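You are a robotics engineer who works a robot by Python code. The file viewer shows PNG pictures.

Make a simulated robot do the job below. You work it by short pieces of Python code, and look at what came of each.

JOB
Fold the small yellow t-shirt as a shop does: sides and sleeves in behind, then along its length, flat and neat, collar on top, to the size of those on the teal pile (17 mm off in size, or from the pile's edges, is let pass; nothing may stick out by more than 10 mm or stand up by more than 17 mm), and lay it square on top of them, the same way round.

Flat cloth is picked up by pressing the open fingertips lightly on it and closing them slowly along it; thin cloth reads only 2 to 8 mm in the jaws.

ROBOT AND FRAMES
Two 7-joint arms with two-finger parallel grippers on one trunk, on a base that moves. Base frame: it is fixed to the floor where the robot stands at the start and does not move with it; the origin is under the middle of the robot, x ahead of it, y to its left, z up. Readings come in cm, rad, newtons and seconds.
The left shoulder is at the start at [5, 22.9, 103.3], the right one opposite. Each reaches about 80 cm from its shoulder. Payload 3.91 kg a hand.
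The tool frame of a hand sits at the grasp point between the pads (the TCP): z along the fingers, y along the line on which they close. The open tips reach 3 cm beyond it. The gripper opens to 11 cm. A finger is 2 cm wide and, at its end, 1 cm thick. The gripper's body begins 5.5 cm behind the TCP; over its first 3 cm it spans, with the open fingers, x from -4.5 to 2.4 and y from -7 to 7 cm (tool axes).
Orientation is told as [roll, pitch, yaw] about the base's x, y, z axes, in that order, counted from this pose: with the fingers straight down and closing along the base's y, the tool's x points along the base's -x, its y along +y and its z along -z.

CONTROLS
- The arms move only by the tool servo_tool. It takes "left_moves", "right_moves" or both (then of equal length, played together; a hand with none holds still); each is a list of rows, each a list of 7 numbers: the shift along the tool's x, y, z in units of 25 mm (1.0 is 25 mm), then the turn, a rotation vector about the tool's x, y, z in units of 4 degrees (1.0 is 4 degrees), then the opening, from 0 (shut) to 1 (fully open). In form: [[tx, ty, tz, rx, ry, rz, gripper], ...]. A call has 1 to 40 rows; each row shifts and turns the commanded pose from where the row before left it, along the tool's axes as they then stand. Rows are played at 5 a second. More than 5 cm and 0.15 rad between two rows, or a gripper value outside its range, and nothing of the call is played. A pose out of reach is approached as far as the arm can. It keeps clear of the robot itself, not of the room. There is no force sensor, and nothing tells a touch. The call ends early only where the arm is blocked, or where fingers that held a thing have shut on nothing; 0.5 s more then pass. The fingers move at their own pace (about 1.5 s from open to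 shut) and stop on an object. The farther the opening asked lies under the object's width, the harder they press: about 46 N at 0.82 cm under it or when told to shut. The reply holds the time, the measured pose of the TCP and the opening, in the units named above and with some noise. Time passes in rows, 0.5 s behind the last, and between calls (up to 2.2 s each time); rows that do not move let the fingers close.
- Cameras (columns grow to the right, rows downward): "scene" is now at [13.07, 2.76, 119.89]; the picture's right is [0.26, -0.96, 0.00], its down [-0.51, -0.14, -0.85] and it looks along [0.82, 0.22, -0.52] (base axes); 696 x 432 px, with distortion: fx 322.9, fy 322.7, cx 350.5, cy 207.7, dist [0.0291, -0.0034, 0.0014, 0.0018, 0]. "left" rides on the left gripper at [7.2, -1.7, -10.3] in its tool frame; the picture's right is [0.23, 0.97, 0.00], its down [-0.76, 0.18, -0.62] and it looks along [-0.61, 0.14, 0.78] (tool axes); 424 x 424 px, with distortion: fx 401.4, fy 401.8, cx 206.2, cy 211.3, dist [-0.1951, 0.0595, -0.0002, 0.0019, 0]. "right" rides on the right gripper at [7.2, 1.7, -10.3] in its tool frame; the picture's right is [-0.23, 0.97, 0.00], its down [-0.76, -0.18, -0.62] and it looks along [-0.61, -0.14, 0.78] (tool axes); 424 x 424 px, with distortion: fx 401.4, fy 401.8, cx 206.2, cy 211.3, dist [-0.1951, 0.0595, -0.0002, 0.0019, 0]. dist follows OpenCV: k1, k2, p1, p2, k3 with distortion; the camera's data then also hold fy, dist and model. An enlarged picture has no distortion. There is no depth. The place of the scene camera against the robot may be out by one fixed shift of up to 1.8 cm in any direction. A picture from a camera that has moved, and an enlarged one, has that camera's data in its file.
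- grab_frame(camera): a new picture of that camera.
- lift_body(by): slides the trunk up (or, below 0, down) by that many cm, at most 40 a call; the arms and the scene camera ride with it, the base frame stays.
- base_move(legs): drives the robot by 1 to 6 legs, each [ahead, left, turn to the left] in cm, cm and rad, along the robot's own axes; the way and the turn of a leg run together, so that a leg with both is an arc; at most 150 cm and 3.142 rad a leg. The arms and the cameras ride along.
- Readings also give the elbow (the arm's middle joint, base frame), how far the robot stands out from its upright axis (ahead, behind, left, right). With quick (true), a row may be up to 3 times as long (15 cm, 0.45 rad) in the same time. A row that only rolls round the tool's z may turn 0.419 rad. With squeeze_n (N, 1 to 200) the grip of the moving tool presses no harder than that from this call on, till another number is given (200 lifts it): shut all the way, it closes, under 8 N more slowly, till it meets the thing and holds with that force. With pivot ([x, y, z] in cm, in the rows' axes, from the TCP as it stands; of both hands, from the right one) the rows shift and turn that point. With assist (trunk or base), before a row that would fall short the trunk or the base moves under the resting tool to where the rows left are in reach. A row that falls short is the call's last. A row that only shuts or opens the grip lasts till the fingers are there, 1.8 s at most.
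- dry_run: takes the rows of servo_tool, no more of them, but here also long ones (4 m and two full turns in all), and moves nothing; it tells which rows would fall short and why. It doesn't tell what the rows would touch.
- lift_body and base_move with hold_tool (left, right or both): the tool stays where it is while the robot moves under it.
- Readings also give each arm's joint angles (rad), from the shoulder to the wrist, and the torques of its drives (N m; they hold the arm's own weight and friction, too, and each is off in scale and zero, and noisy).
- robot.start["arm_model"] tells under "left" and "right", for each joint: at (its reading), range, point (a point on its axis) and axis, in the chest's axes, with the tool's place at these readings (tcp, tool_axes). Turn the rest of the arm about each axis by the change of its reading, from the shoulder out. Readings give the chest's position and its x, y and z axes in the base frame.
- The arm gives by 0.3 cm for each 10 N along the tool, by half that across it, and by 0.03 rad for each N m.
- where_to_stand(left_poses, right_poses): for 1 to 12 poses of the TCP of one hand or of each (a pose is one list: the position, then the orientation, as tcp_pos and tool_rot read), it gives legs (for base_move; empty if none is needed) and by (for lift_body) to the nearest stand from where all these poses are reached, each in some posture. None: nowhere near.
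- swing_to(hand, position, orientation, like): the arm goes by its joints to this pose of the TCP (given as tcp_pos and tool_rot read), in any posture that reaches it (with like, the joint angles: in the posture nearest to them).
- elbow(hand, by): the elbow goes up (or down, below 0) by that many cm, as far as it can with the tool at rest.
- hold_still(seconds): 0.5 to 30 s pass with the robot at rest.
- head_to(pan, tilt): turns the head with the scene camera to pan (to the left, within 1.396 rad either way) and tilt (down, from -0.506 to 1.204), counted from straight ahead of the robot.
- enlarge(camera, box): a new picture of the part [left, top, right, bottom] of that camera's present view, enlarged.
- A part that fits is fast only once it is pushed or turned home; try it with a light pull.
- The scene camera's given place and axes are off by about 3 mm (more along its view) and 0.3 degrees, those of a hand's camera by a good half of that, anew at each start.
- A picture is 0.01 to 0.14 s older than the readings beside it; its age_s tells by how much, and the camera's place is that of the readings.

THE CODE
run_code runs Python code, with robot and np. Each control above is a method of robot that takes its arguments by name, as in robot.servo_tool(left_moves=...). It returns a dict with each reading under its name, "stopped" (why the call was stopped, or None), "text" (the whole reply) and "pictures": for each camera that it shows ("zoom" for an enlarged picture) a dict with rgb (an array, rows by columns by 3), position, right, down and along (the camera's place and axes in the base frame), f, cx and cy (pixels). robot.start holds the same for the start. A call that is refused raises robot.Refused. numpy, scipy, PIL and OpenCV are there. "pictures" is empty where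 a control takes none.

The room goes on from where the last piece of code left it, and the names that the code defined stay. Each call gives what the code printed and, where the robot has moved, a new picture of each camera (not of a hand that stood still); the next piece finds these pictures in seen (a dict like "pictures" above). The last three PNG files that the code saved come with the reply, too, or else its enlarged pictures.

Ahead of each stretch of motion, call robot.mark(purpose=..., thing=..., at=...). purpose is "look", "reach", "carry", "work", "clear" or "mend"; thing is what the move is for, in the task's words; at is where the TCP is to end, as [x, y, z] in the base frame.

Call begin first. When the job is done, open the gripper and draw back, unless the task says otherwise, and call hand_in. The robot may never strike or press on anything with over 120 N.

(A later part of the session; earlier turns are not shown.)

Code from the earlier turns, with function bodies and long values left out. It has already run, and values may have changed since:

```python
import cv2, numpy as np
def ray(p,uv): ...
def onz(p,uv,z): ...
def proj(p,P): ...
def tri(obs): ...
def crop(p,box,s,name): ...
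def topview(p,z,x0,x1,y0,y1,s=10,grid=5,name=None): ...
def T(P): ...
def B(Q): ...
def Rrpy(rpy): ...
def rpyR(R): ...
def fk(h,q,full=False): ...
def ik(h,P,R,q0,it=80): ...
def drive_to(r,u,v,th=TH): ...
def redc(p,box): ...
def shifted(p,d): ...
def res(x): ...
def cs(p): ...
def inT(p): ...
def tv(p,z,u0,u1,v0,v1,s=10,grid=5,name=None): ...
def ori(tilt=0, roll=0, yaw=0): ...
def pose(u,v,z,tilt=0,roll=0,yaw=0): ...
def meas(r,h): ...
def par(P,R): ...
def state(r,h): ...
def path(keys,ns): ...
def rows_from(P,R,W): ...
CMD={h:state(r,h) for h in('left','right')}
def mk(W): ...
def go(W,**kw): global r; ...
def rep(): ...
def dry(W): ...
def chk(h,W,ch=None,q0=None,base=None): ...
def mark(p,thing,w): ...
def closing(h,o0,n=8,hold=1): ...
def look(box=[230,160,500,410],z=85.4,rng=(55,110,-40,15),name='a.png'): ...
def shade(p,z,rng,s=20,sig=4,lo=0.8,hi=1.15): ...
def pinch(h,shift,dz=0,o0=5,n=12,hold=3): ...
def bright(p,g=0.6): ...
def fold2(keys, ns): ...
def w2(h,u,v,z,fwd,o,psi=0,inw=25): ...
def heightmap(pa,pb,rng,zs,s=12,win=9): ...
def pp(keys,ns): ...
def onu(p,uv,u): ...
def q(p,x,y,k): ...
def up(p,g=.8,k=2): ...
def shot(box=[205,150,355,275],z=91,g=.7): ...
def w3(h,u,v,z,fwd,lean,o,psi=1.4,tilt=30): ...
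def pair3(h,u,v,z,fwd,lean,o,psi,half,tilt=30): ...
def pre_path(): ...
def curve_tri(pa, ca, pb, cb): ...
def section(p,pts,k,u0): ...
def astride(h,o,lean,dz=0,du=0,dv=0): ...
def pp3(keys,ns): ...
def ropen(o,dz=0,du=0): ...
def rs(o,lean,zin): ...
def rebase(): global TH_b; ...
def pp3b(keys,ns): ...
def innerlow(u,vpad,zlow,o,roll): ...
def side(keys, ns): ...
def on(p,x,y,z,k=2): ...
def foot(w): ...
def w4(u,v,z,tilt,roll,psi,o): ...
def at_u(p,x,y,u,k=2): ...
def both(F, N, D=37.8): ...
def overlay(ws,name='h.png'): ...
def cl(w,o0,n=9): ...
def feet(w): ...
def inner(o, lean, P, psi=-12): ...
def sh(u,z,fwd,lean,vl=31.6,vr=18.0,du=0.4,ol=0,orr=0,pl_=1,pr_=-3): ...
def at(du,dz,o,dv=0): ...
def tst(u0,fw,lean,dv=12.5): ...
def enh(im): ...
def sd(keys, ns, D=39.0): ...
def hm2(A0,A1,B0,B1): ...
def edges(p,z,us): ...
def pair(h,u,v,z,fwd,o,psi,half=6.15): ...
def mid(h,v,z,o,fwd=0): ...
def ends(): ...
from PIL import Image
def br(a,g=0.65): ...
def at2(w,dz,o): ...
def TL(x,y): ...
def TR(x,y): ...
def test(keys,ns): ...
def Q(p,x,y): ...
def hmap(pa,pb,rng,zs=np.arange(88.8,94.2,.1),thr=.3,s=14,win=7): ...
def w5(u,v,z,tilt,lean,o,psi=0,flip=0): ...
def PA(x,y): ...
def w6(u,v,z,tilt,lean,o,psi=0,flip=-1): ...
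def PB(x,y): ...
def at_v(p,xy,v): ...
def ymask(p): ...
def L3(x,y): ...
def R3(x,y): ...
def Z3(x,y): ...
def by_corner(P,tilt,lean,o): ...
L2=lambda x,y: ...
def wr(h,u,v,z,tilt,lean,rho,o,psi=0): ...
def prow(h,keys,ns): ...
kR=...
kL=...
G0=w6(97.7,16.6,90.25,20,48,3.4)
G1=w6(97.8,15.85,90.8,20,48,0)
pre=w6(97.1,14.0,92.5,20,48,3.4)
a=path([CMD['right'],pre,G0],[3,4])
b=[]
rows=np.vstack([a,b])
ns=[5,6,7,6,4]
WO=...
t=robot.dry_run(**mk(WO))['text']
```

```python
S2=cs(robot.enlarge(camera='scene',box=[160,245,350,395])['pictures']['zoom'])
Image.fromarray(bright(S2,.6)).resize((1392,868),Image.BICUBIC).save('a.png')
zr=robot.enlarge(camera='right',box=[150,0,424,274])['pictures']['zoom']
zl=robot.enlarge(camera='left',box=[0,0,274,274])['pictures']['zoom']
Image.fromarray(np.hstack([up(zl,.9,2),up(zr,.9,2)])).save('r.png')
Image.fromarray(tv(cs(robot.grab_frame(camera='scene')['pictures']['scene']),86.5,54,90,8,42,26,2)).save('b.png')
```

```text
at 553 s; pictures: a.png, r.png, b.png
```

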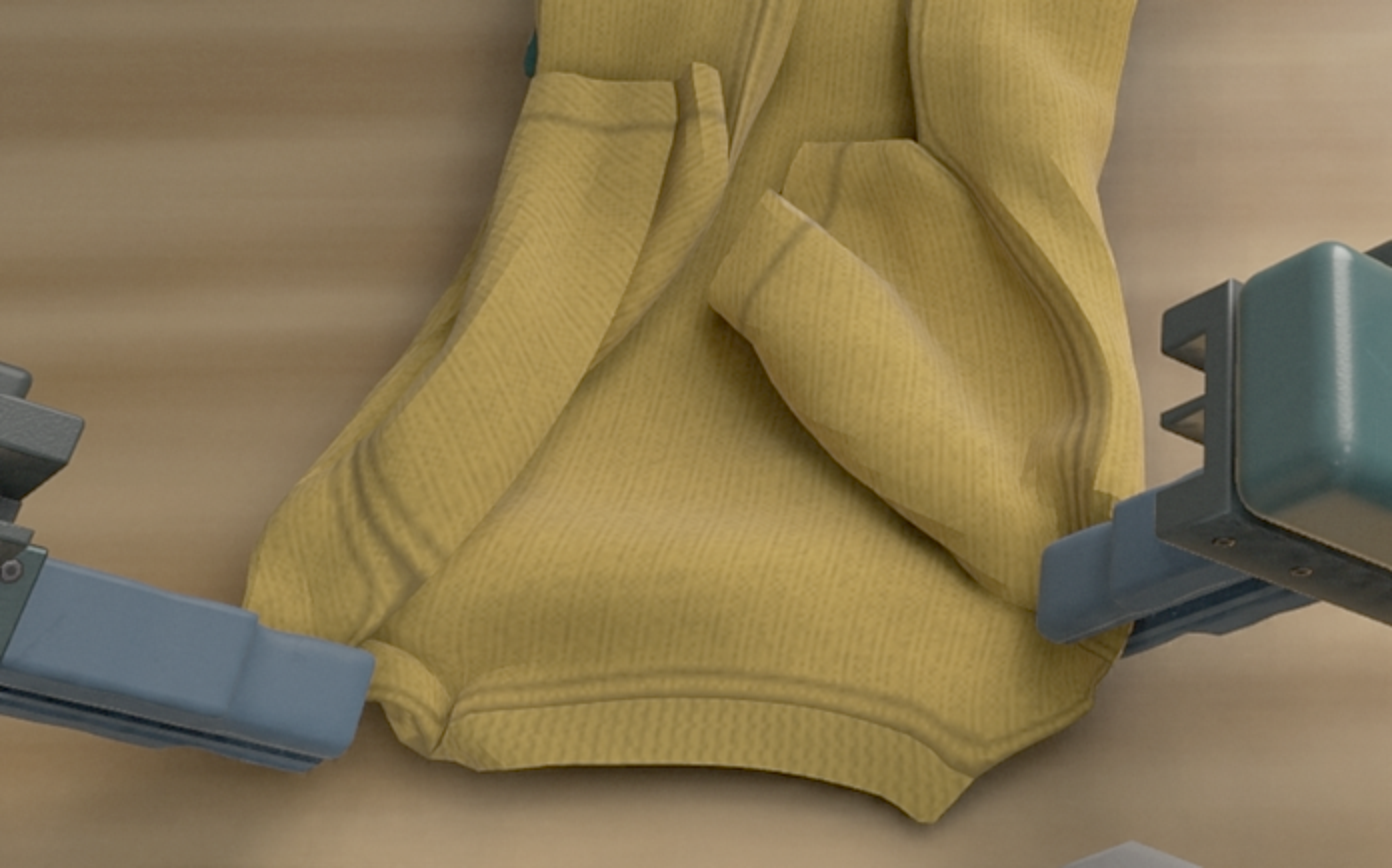

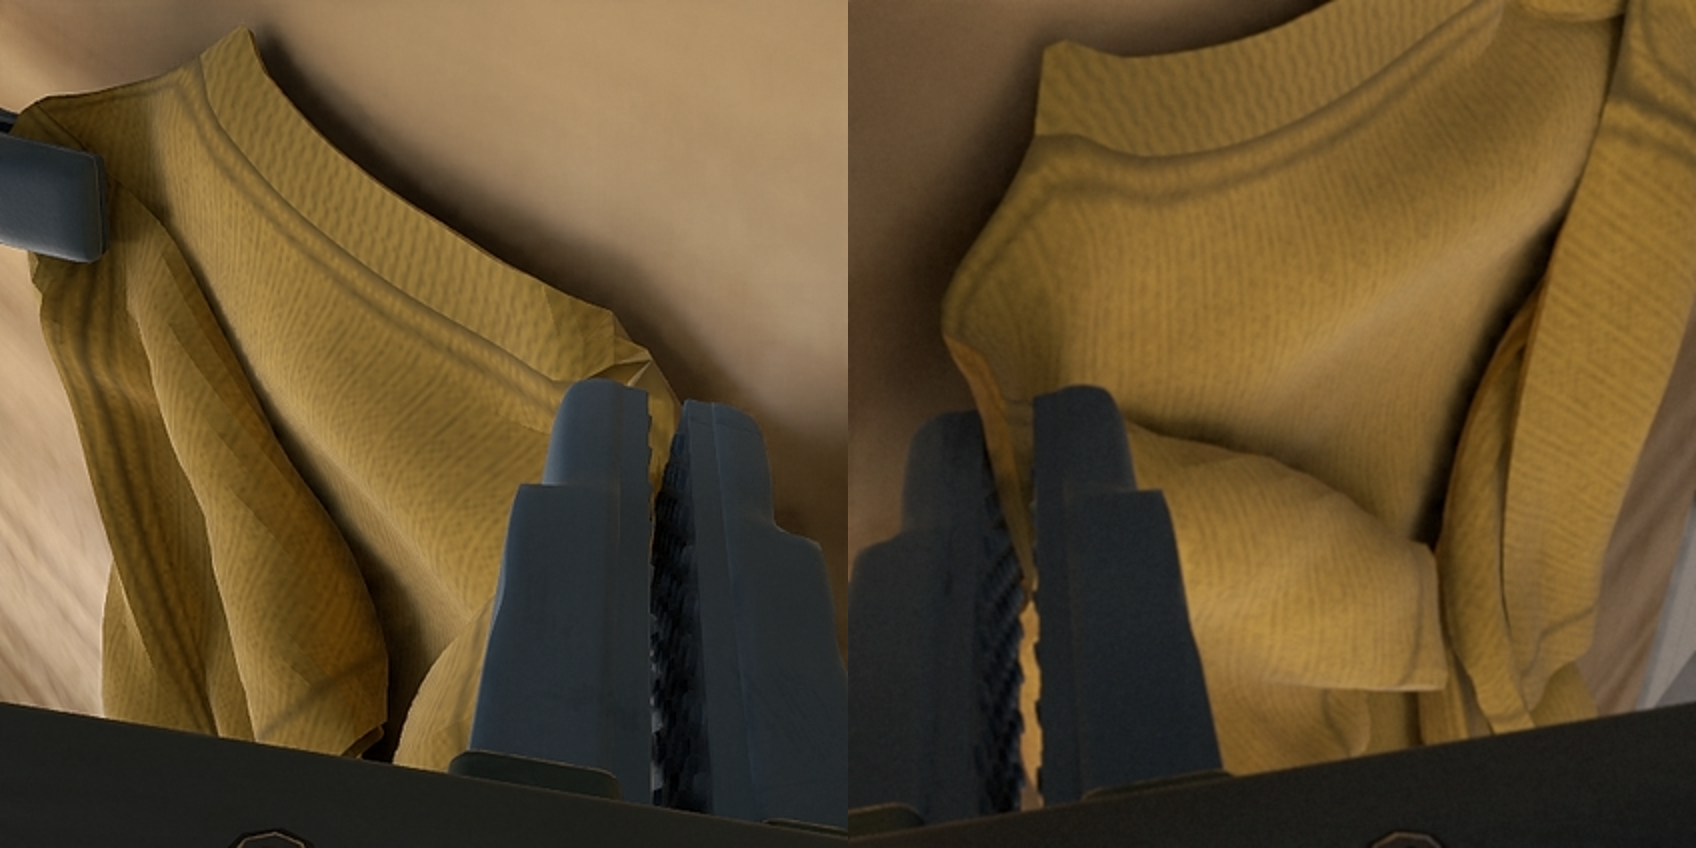

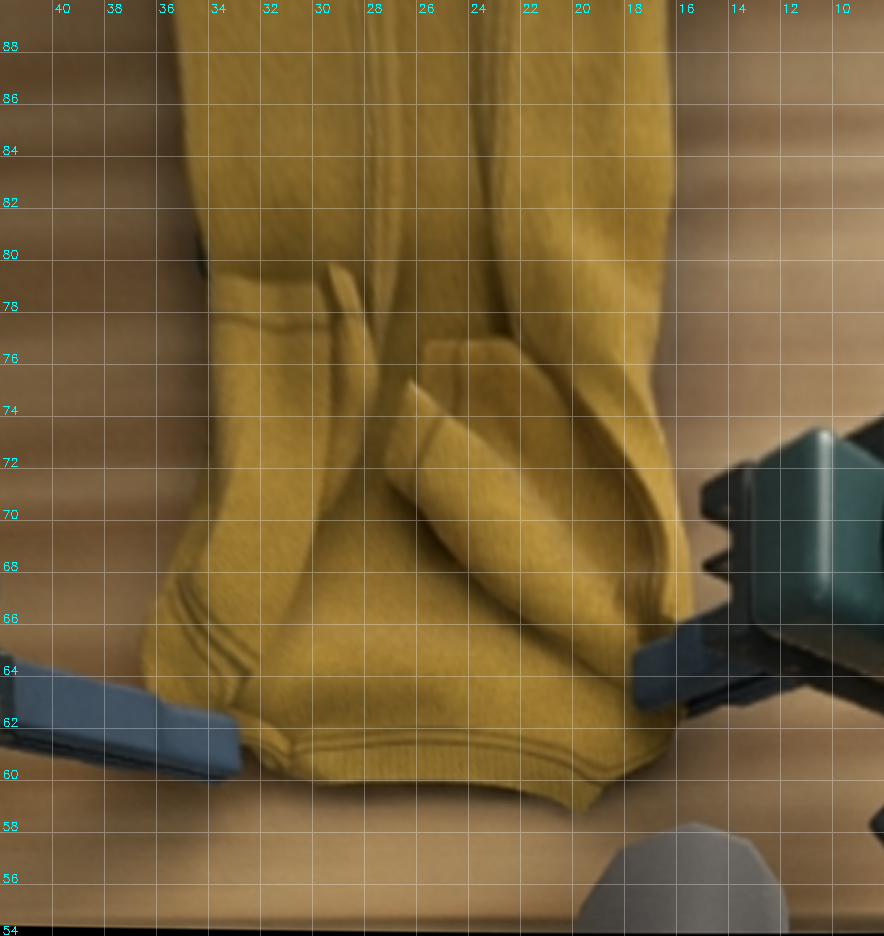

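```python
def p4(keys,ns): return np.array([w4(*a) for a in path(keys,ns)])
k0=[63.4,16.3,86.9,4,45,0,0];k1=[63.4,16.85,87.45,4,45,0,2.0]
a=[]
for f,o in((.3,1.0),(.65,1.5),(1,2.0),(1,2.0)):
    k=np.array(k0)+(np.array(k1)-k0)*f;k[6]=o;a.append(w4(*k))
kE=[76.5,27.5,95.5,12,20,8,3.2]
rows=np.vstack([a,p4([k1,[63.4,13.9,87.9,4,45,0,2.4],[65.5,13,92.5,6,38,0,3],[71,20,96.5,9,28,4,3.2],kE],[4,3,4,4])])
print(w4(*k0),CMD['right'])
t=robot.dry_run(**mk({'right':rows}))['text'];print(t)
if 'every row' in t:
    mark('reach','yellow t-shirt: cuff of the left sleeve',rows[-1])
    go({'right':rows});KR=kE
    S2=cs(robot.enlarge(camera='scene',box=[160,225,370,395])['pictures']['zoom'])
    Image.fromarray(bright(S2,.6)).resize((1392,868),Image.BICUBIC).save('a.png')
    zr=robot.grab_frame(camera='right')['pictures']['right'];Image.fromarray(up(zr,.8,3)[:900]).save('r.png')
```

```text
[63.4 16.3 86.9  4.  45.   0.   0. ] [63.4  16.3  86.9   2.83 45.07  2.83  0.  ]
every row is in reach
t 556.9 stopped None
left [ 61.05  32.75  86.88   2.96 -45.05  -2.88   0.34] dev [-0.15 -0.05 -0.02  0.13  0.02 -0.05] tq [ 4.71  6.48  3.5   1.98  0.47 -0.12  0.02]
right [76.29 27.41 95.61  9.36 21.38  7.5   3.16] dev [-0.21 -0.09  0.11  0.19 -0.02 -0.12] tq [14.57 -0.88  6.11  1.52 -0.23 -0.44  0.09]
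at 557 s; pictures: scene, right, a.png, r.png
```

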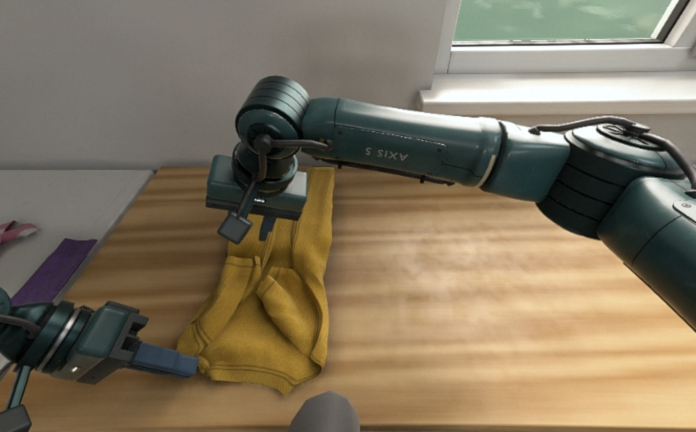

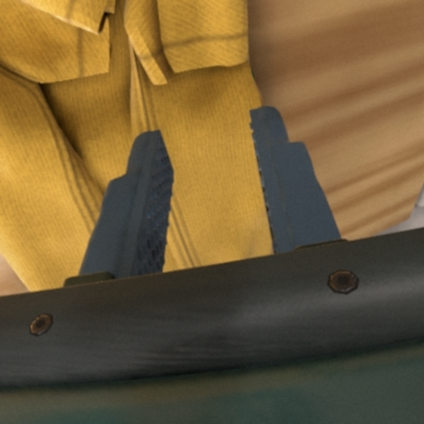

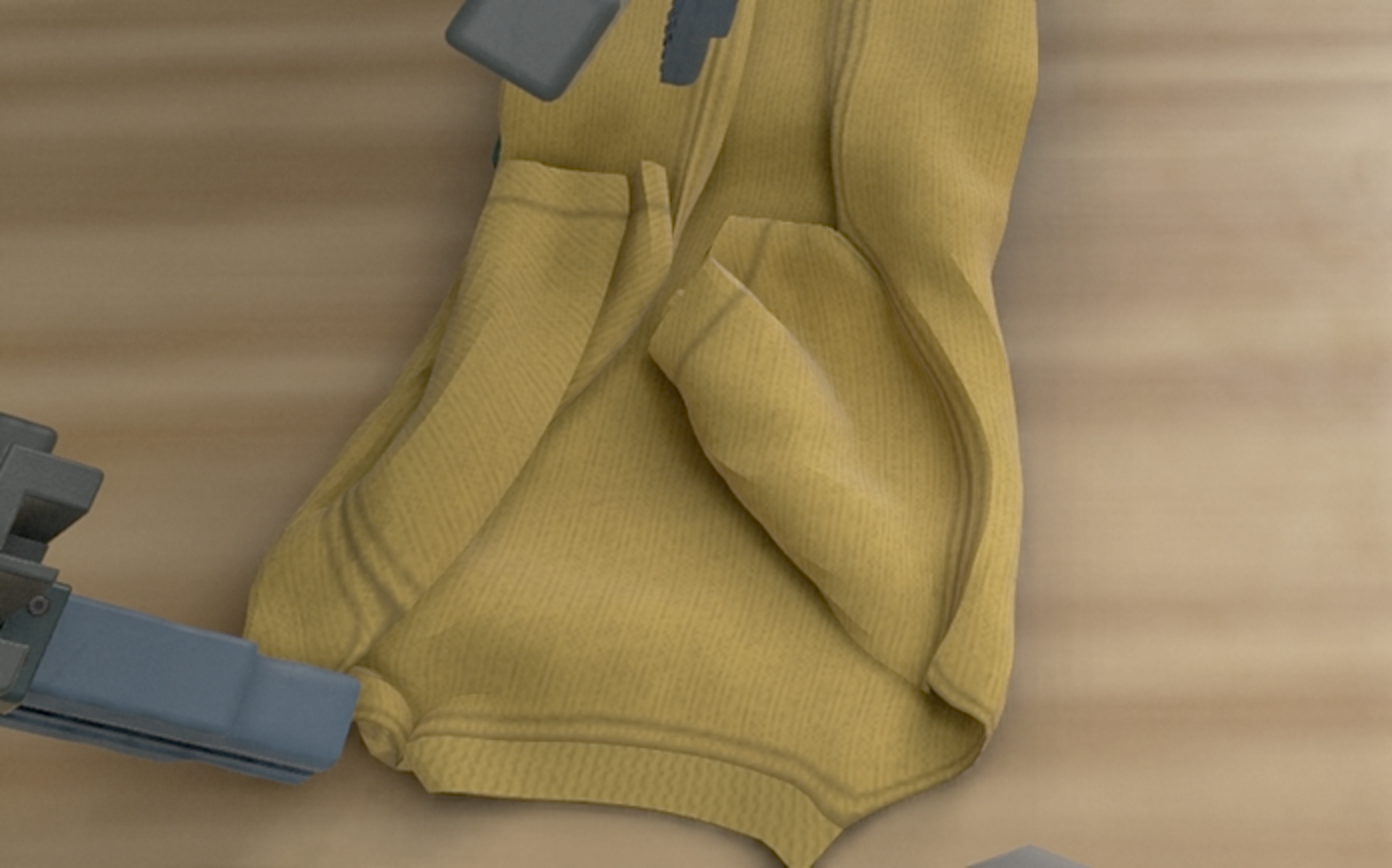

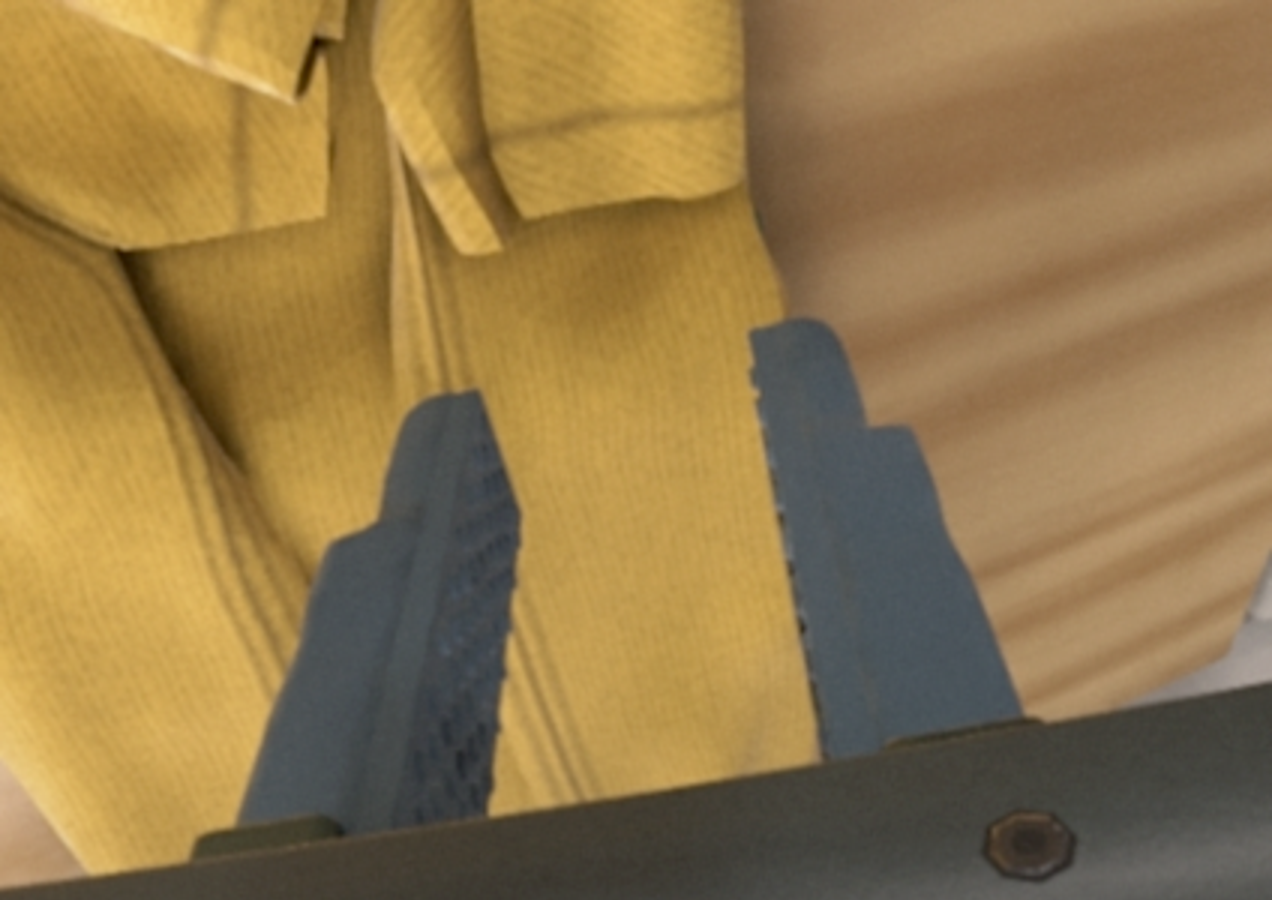

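```python
F=[('L cuff top corner',[Q(S2,626,177),R3(525,217)]),('L stitch at top edge',[Q(S2,628,212),R3(489,141)]),('L under corner a',[Q(S2,642,161),R3(501,249)]),('L under corner b',[Q(S2,665,167),R3(462,252)]),('L cuff fold',[Q(S2,497,168),R3(746,183)]),('L under bend',[Q(S2,672,250),R3(378,80)]),
('R cuff ridge',[Q(S2,710,258),R3(294,102)]),('R cuff low corner',[Q(S2,730,217),R3(326,216)]),('R armpit',[Q(S2,832,228),R3(122,248)]),('R cuff notch',[Q(S2,680,293),R3(318,38)])]
for n,obs in F:
    X,e=tri(obs);print(n,np.round(T(X),1),np.round(e,1))
zb=robot.enlarge(camera='right',box=[70,0,230,110])['pictures']['zoom'];Image.fromarray(up(zb,.9,2)).save('r.png')
zc=cs(robot.enlarge(camera='scene',box=[222,248,302,298])['pictures']['zoom']);Image.fromarray(bright(zc,.7)).resize((1392,868),Image.BICUBIC).save('a.png')
```

```text
L cuff top corner [76.1 28.2 90. ] [1.4 1.7]
L stitch at top edge [74.6 27.8 90.2] [1.2 1.5]
L under corner a [76.  27.5 90.9] [1.4 1.9]
L under corner b [76.2 27.  90.4] [0.7 1. ]
L cuff fold [77.5 32.9 88.6] [2.2 2.4]
L under bend [73.4 26.3 90. ] [0.1 0.1]
R cuff ridge [73.4 25.2 89.6] [1.5 2. ]
R cuff low corner [76.  25.3 88.2] [1.1 1.4]
R armpit [75.3 22.  88.5] [0.4 0.5]
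R cuff notch [72.8 26.  88.8] [4.  5.2]
at 557 s; pictures: r.png, a.png
```

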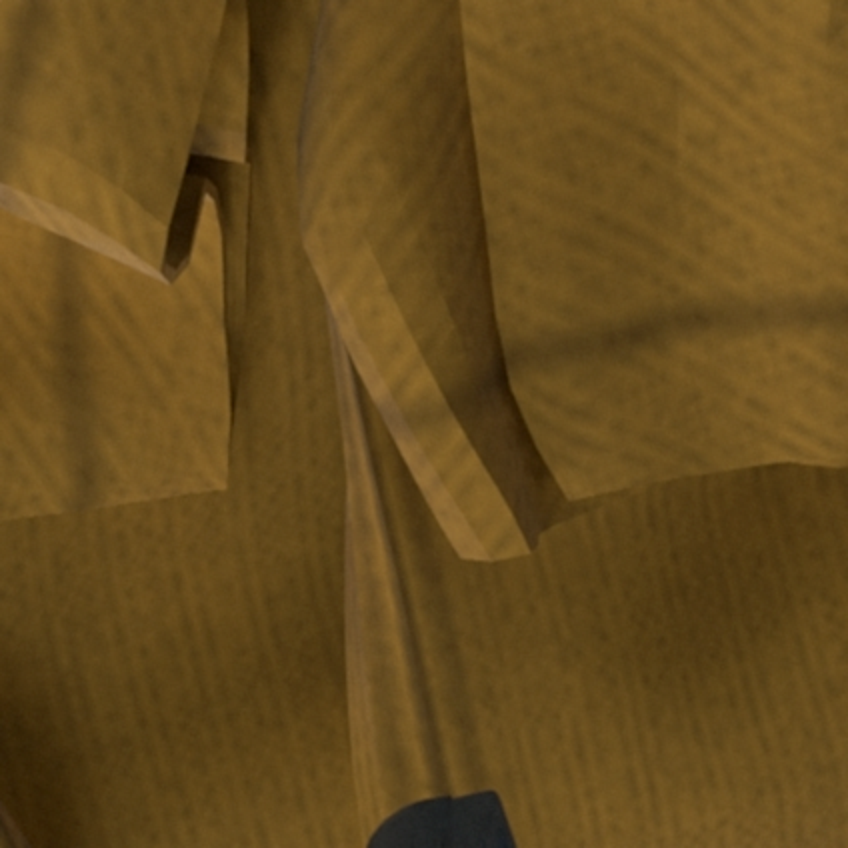

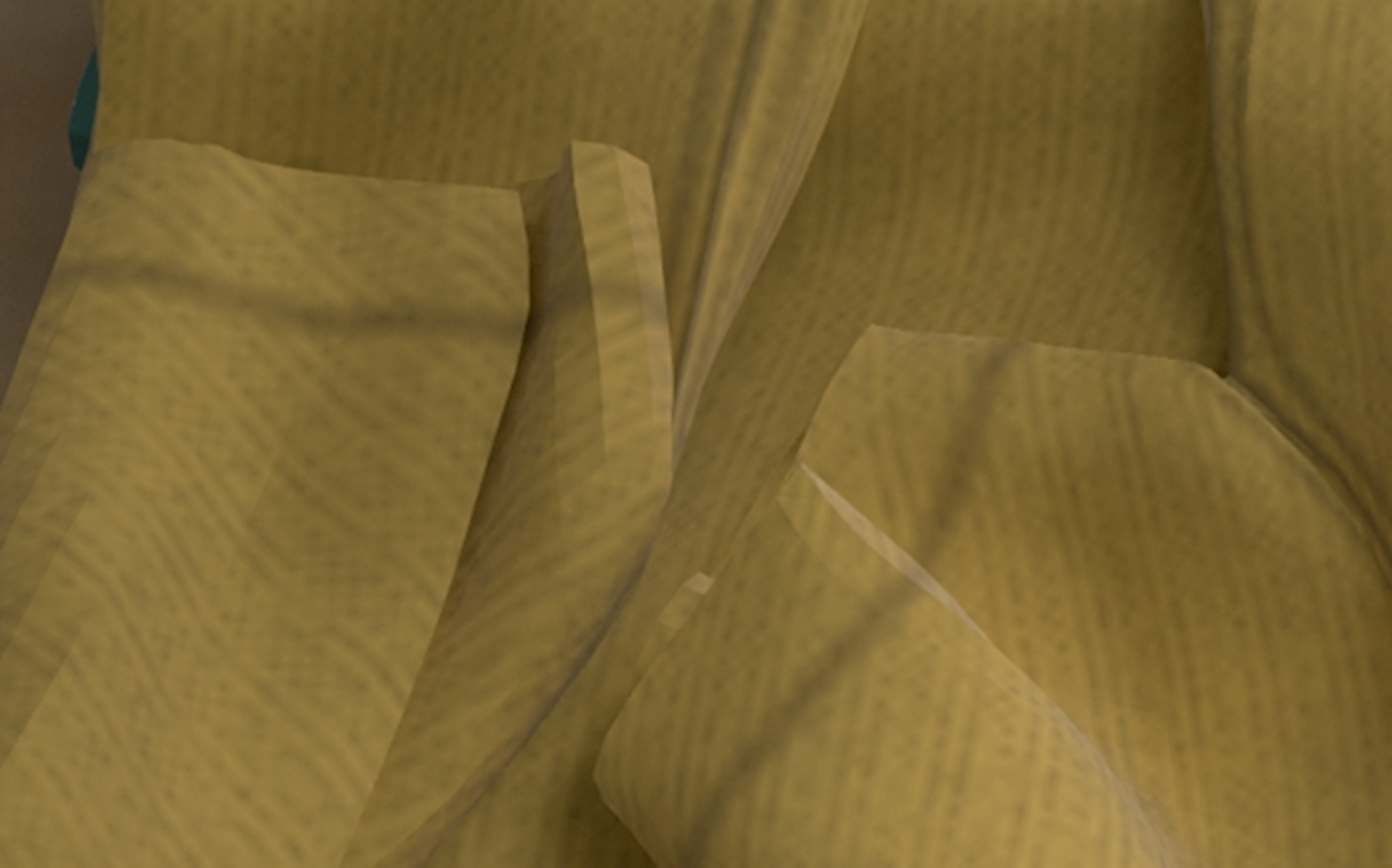

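```python
def match(pa,As,pb,Bs,ka=2,kb=3):
    Bs=np.array(Bs,float);t=np.linspace(0,len(Bs)-1,200)
    BB=np.c_[np.interp(t,np.arange(len(Bs)),Bs[:,0]),np.interp(t,np.arange(len(Bs)),Bs[:,1])]
    for a in As:
        best=min(((sum(e),X,b) for b in BB for X,e in [tri([q(pa,*a,ka),q(pb,*b,kb)])]),key=lambda z:z[0])
        print(a,np.round(best[2]),np.round(T(best[1]),1),round(best[0],1))
match(zc,[(525,328),(430,324),(330,314),(230,292),(130,272),(60,272)],zr,[(489,141),(550,128),(610,115),(680,107),(742,100)])
print()
match(zc,[(520,190),(400,182),(280,165),(200,145),(120,145)],zr,[(525,217),(590,205),(650,197),(700,197),(746,183)])
print()
match(zc,[(527,300),(500,410),(460,550),(420,680)],zr,[(525,217),(489,141),(482,80),(472,0)])
Image.fromarray(np.hstack([tv(zr,90,70,80,22,35,60,1),tv(zc,90,70,80,22,35,60,1)])).save('b.png')
```

```text
(525, 328) [501. 138.] [75.  28.1 89.5] 0.3
(430, 324) [554. 127.] [75.1 29.  89.4] 0.4
(330, 314) [607. 116.] [75.  29.8 89.7] 0.2
(230, 292) [663. 109.] [75.  30.6 90.1] 0.2
(130, 272) [718. 103.] [74.9 31.4 90.4] 0.2
(60, 272) [742. 100.] [75.2 32.1 90. ] 7.3

(520, 190) [534. 215.] [76.2 28.3 89.9] 0.3
(400, 182) [601. 204.] [76.5 29.5 89.8] 0.2
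(280, 165) [666. 197.] [76.7 30.7 89.7] 0.2
(200, 145) [709. 194.] [76.7 31.4 90. ] 0.2
(120, 145) [746. 183.] [76.7 32.1 90. ] 1.6

(527, 300) [487. 127.] [74.  27.5 91.3] 0.1
(500, 410) [480.  60.] [73.2 27.7 90.7] 0.2
(460, 550) [472.   0.] [72.9 28.2 89.2] 6.8
(420, 680) [472.   0.] [74.  29.3 85.6] 25.3
at 557 s; pictures: b.png
```

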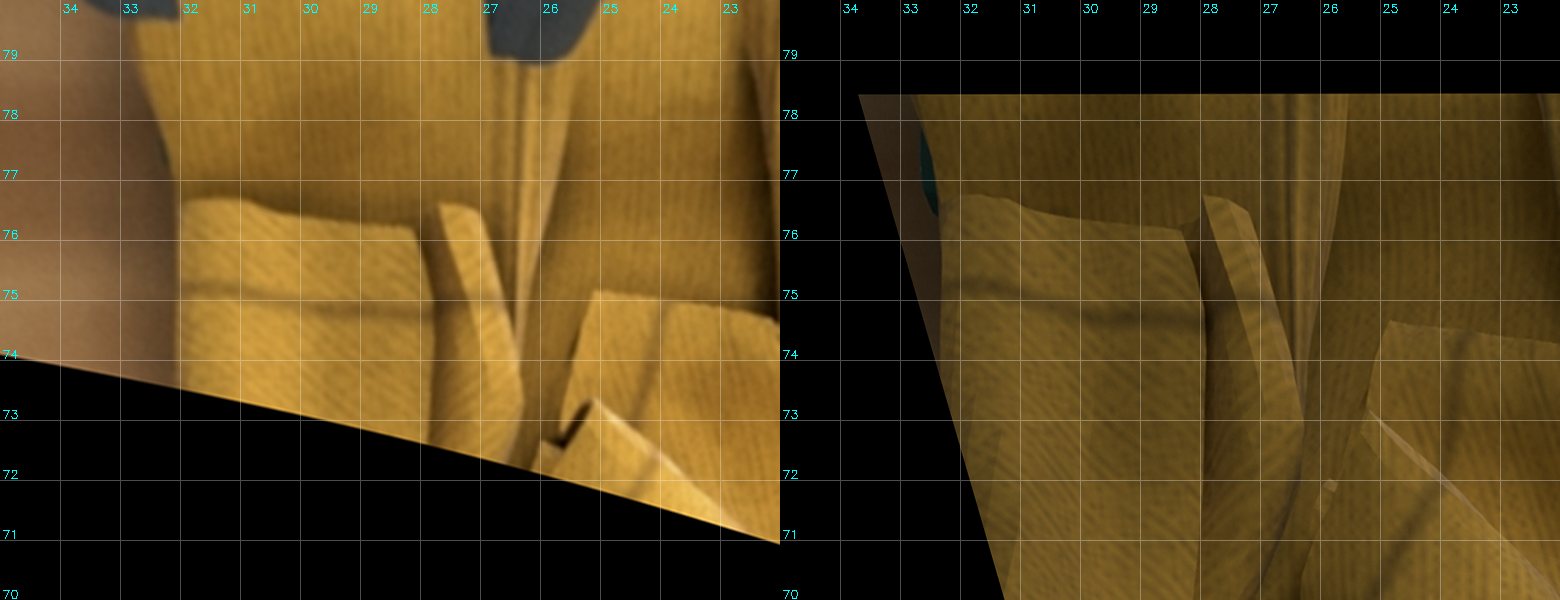

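```python
k1=[75.15,29.05,92.6,2,36,0,3.8];k2=[75.15,29.1,89.8,0,38,0,3.8];k3=[75.15,29.6,89.7,0,38,0,0]
a=p4([KR,k1,k2],[4,4])
b=[]
for f,o in((.2,3.2),(.4,2.6),(.6,2.0),(.8,1.4),(1,0),(1,0),(1,0),(1,0)):
    k=np.array(k2)+(np.array(k3)-k2)*f;k[6]=o;b.append(w4(*k))
rows=np.vstack([a,b]);print(np.round(feet(a[-1]),1))
t=robot.dry_run(**mk({'right':rows}))['text'];print(t)
if 'every row' in t:
    mark('reach','yellow t-shirt: cuff of the left sleeve',rows[-1])
    go({'right':rows});KR=k3
    zc=cs(robot.enlarge(camera='scene',box=[200,235,320,310])['pictures']['zoom']);Image.fromarray(bright(zc,.7)).resize((1392,868),Image.BICUBIC).save('a.png')
    zb=robot.enlarge(camera='right',box=[100,0,320,220])['pictures']['zoom'];Image.fromarray(up(zb,.9,2)).save('r.png')
```

```text
[[76.2 27.6 88.6]
 [74.2 27.6 88.6]
 [74.2 26.8 88. ]
 [76.2 26.8 88. ]
 [76.2 30.6 91. ]
 [74.2 30.6 91. ]
 [74.2 31.4 91.6]
 [76.2 31.4 91.6]]
every row is in reach
t 560.5 stopped None
left [ 61.06  32.75  86.87   2.96 -45.05  -2.88   0.34] dev [-0.14 -0.05 -0.03  0.13  0.02 -0.05] tq [ 4.89  6.44  3.86  2.15  0.44 -0.11  0.04]
right [75.06 29.54 89.77 -0.2  38.22  0.06  0.  ] dev [-0.09 -0.06  0.07 -0.2   0.22  0.06] tq [14.36 -2.99  5.65  2.75  0.09 -0.59  0.05]
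at 561 s; pictures: scene, right, a.png, r.png
```

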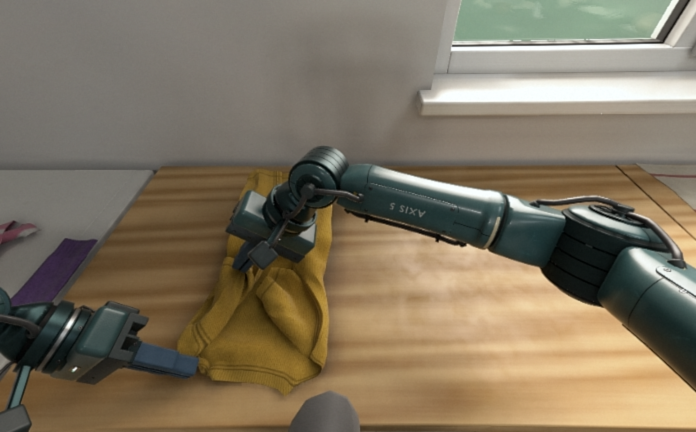

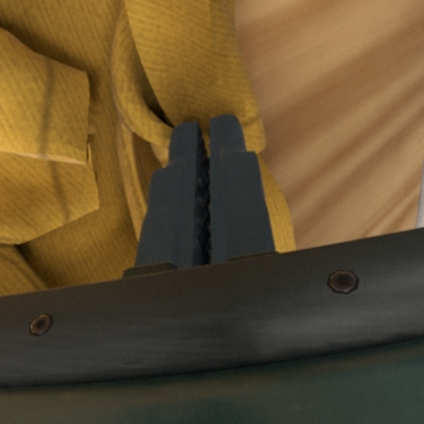

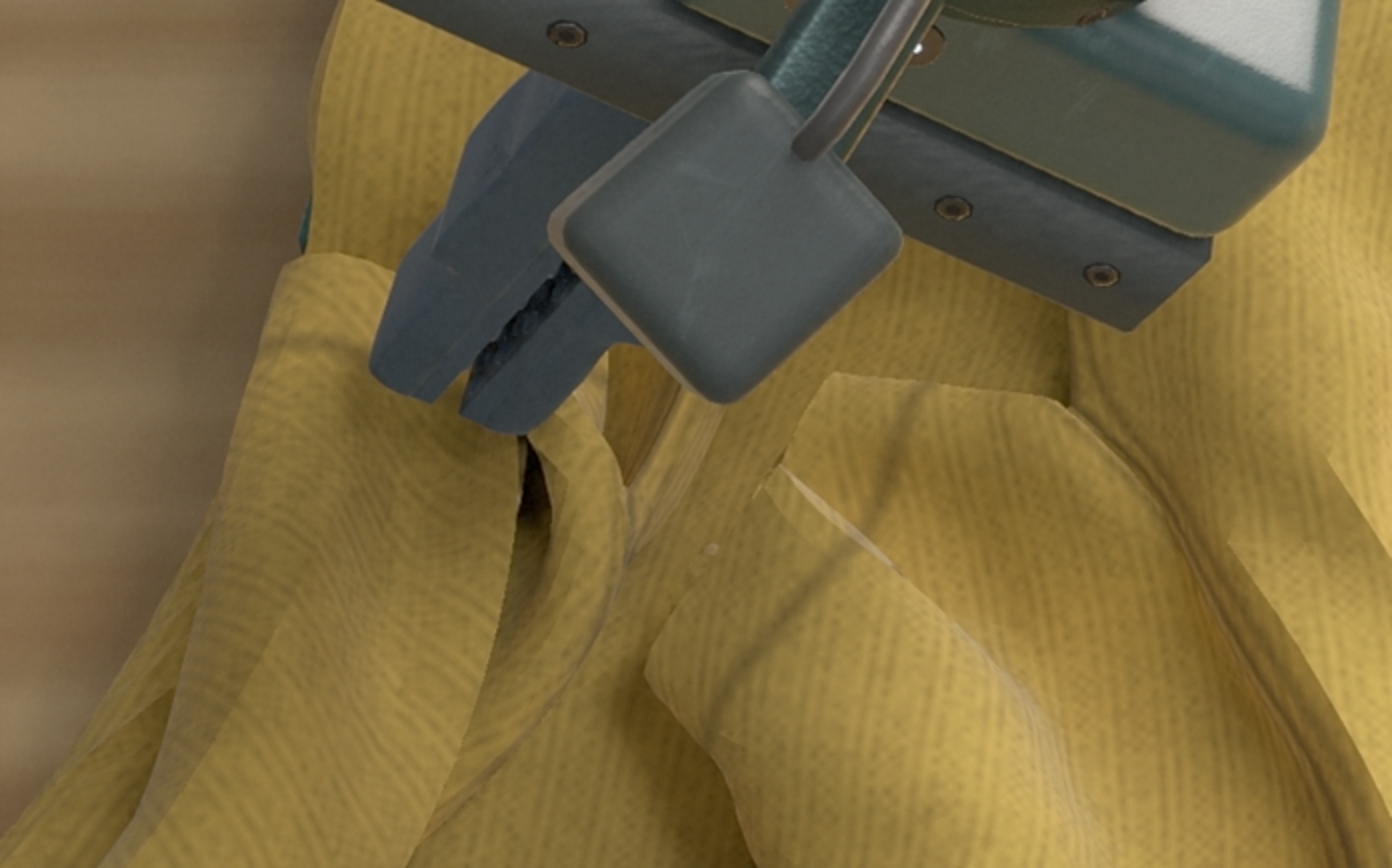

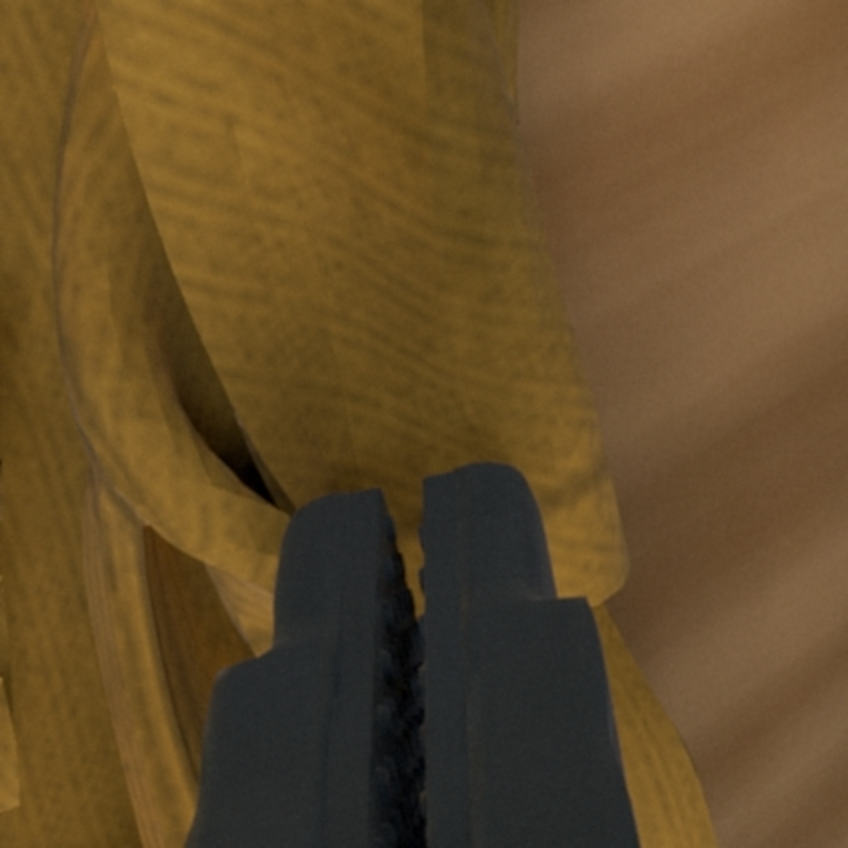

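```python
k1=[74.6,29.0,91.8,0,28,0,1.5];k2=[73.3,29.9,91.6,0,8,0,2.6];k3=[73.1,30.05,89.0,0,3,0,2.6];k4=[73.1,30.05,86.6,0,2,0,2.6]
rows=p4([KR,k1,k2,k3,k4],[3,4,3,4])
t=robot.dry_run(**mk({'right':rows}))['text'];print(t)
if 'every row' in t:
    mark('mend','yellow t-shirt: cuff of the left sleeve',rows[-1])
    go({'right':rows});KR=k4
    zc=cs(robot.enlarge(camera='scene',box=[190,235,340,330])['pictures']['zoom']);Image.fromarray(bright(zc,.7)).resize((1392,868),Image.BICUBIC).save('a.png')
    zb=robot.enlarge(camera='right',box=[60,0,360,260])['pictures']['zoom'];Image.fromarray(up(zb,.9,2)).save('r.png')
```

```text
every row is in reach
t 563.7 stopped None
left [ 61.06  32.76  86.87   2.96 -45.05  -2.88   0.34] dev [-0.14 -0.04 -0.03  0.13  0.02 -0.05] tq [ 5.15  6.1   3.75  2.26  0.45 -0.12  0.03]
right [72.99 30.03 86.68  0.12  2.12 -0.05  2.52] dev [-0.11 -0.02  0.08  0.12  0.12 -0.05] tq [13.3  -1.78  4.52  1.28 -0.07 -0.09  0.02]
at 564 s; pictures: scene, right, a.png, r.png
```

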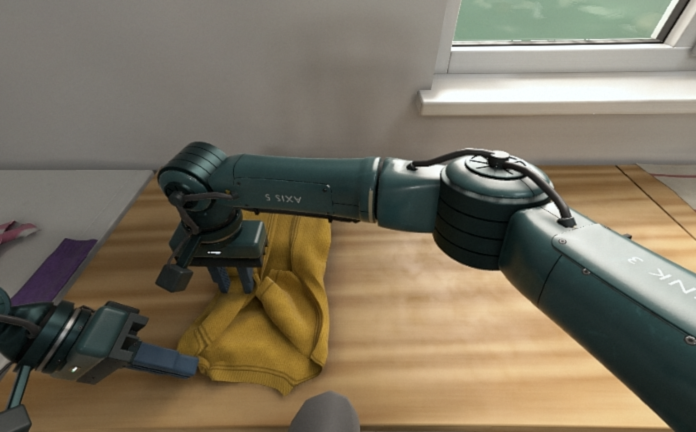

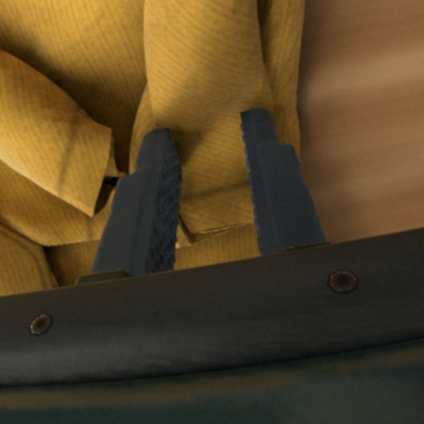

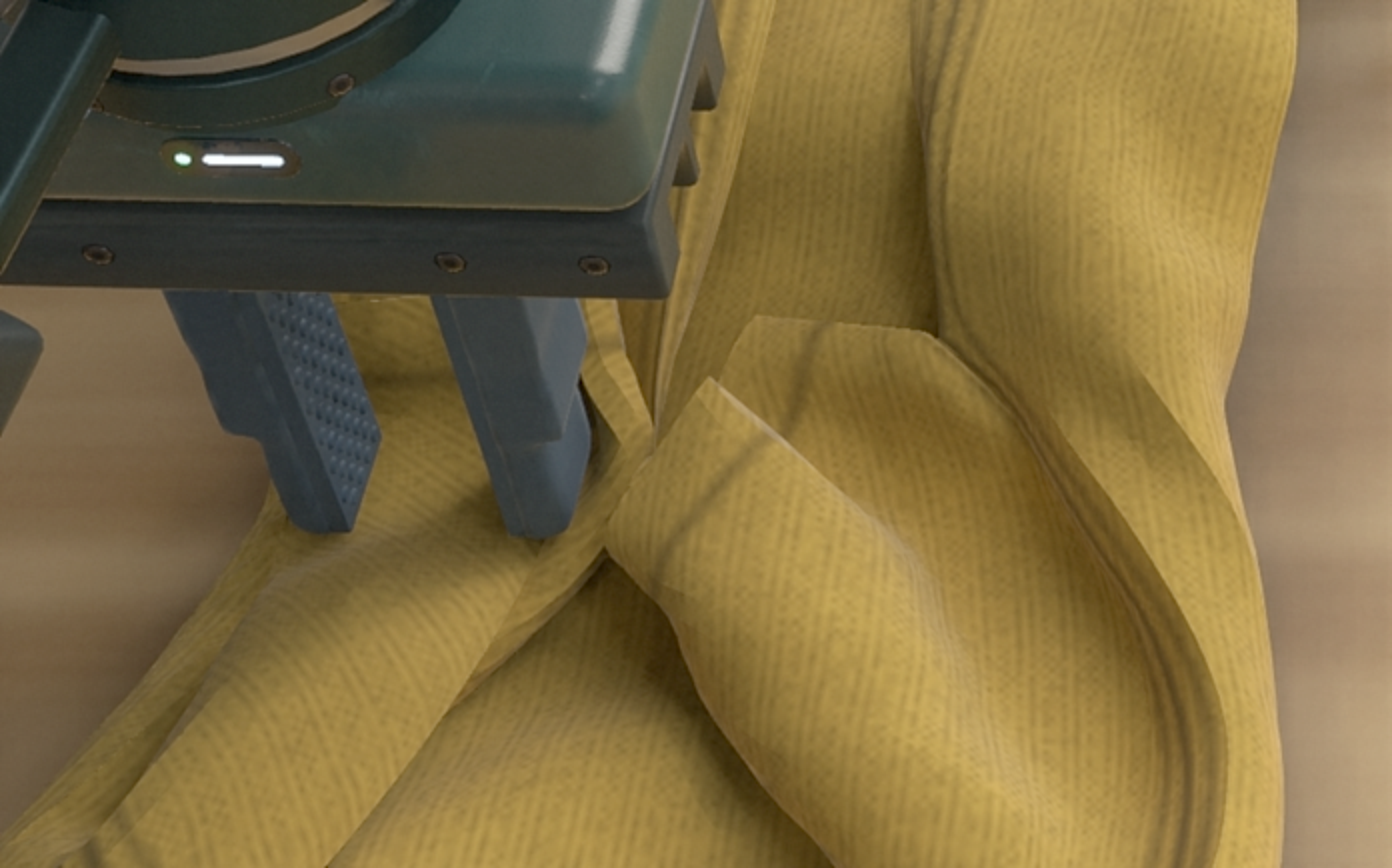

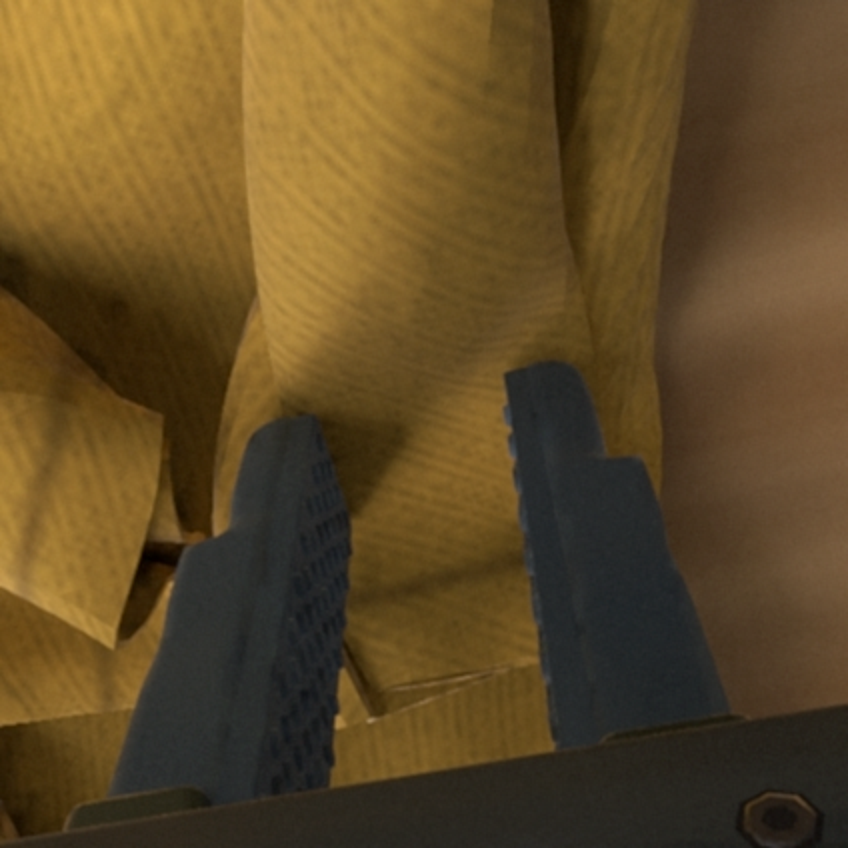

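```python
k2=[73.1,30.05,86.15,0,2,0,2.6];k3=[73.1,30.7,86.2,0,2,0,0]
b=[w4(*((np.array(KR)+k2)/2)),w4(*k2)]
for f,o in((.2,2.25),(.4,1.9),(.6,1.55),(.75,1.25),(1,0),(1,0),(1,0),(1,0)):
    k=np.array(k2)+(np.array(k3)-k2)*f;k[6]=o;b.append(w4(*k))
rows=np.array(b)
mark('work','yellow t-shirt: pinch the left sleeve',rows[-1])
go({'right':rows});KR=k3
zc=cs(robot.enlarge(camera='scene',box=[190,250,290,312])['pictures']['zoom']);Image.fromarray(bright(zc,.7)).resize((1044,651),Image.BICUBIC).save('a.png')
zb=robot.enlarge(camera='right',box=[90,30,320,260])['pictures']['zoom'];Image.fromarray(up(zb,.9,2)).save('r.png')
```

```text
t 566.2 stopped None
left [ 61.06  32.75  86.87   2.96 -45.05  -2.88   0.34] dev [-0.14 -0.05 -0.03  0.13  0.02 -0.05] tq [ 4.77  6.71  3.57  2.41  0.46 -0.08  0.03]
right [72.97 30.62 86.38  0.    2.18 -0.11  0.37] dev [-0.13 -0.08  0.18  0.    0.18 -0.11] tq [13.88 -2.38  4.61  1.51 -0.05 -0.02  0.06]
at 566 s; pictures: scene, right, a.png, r.png
```

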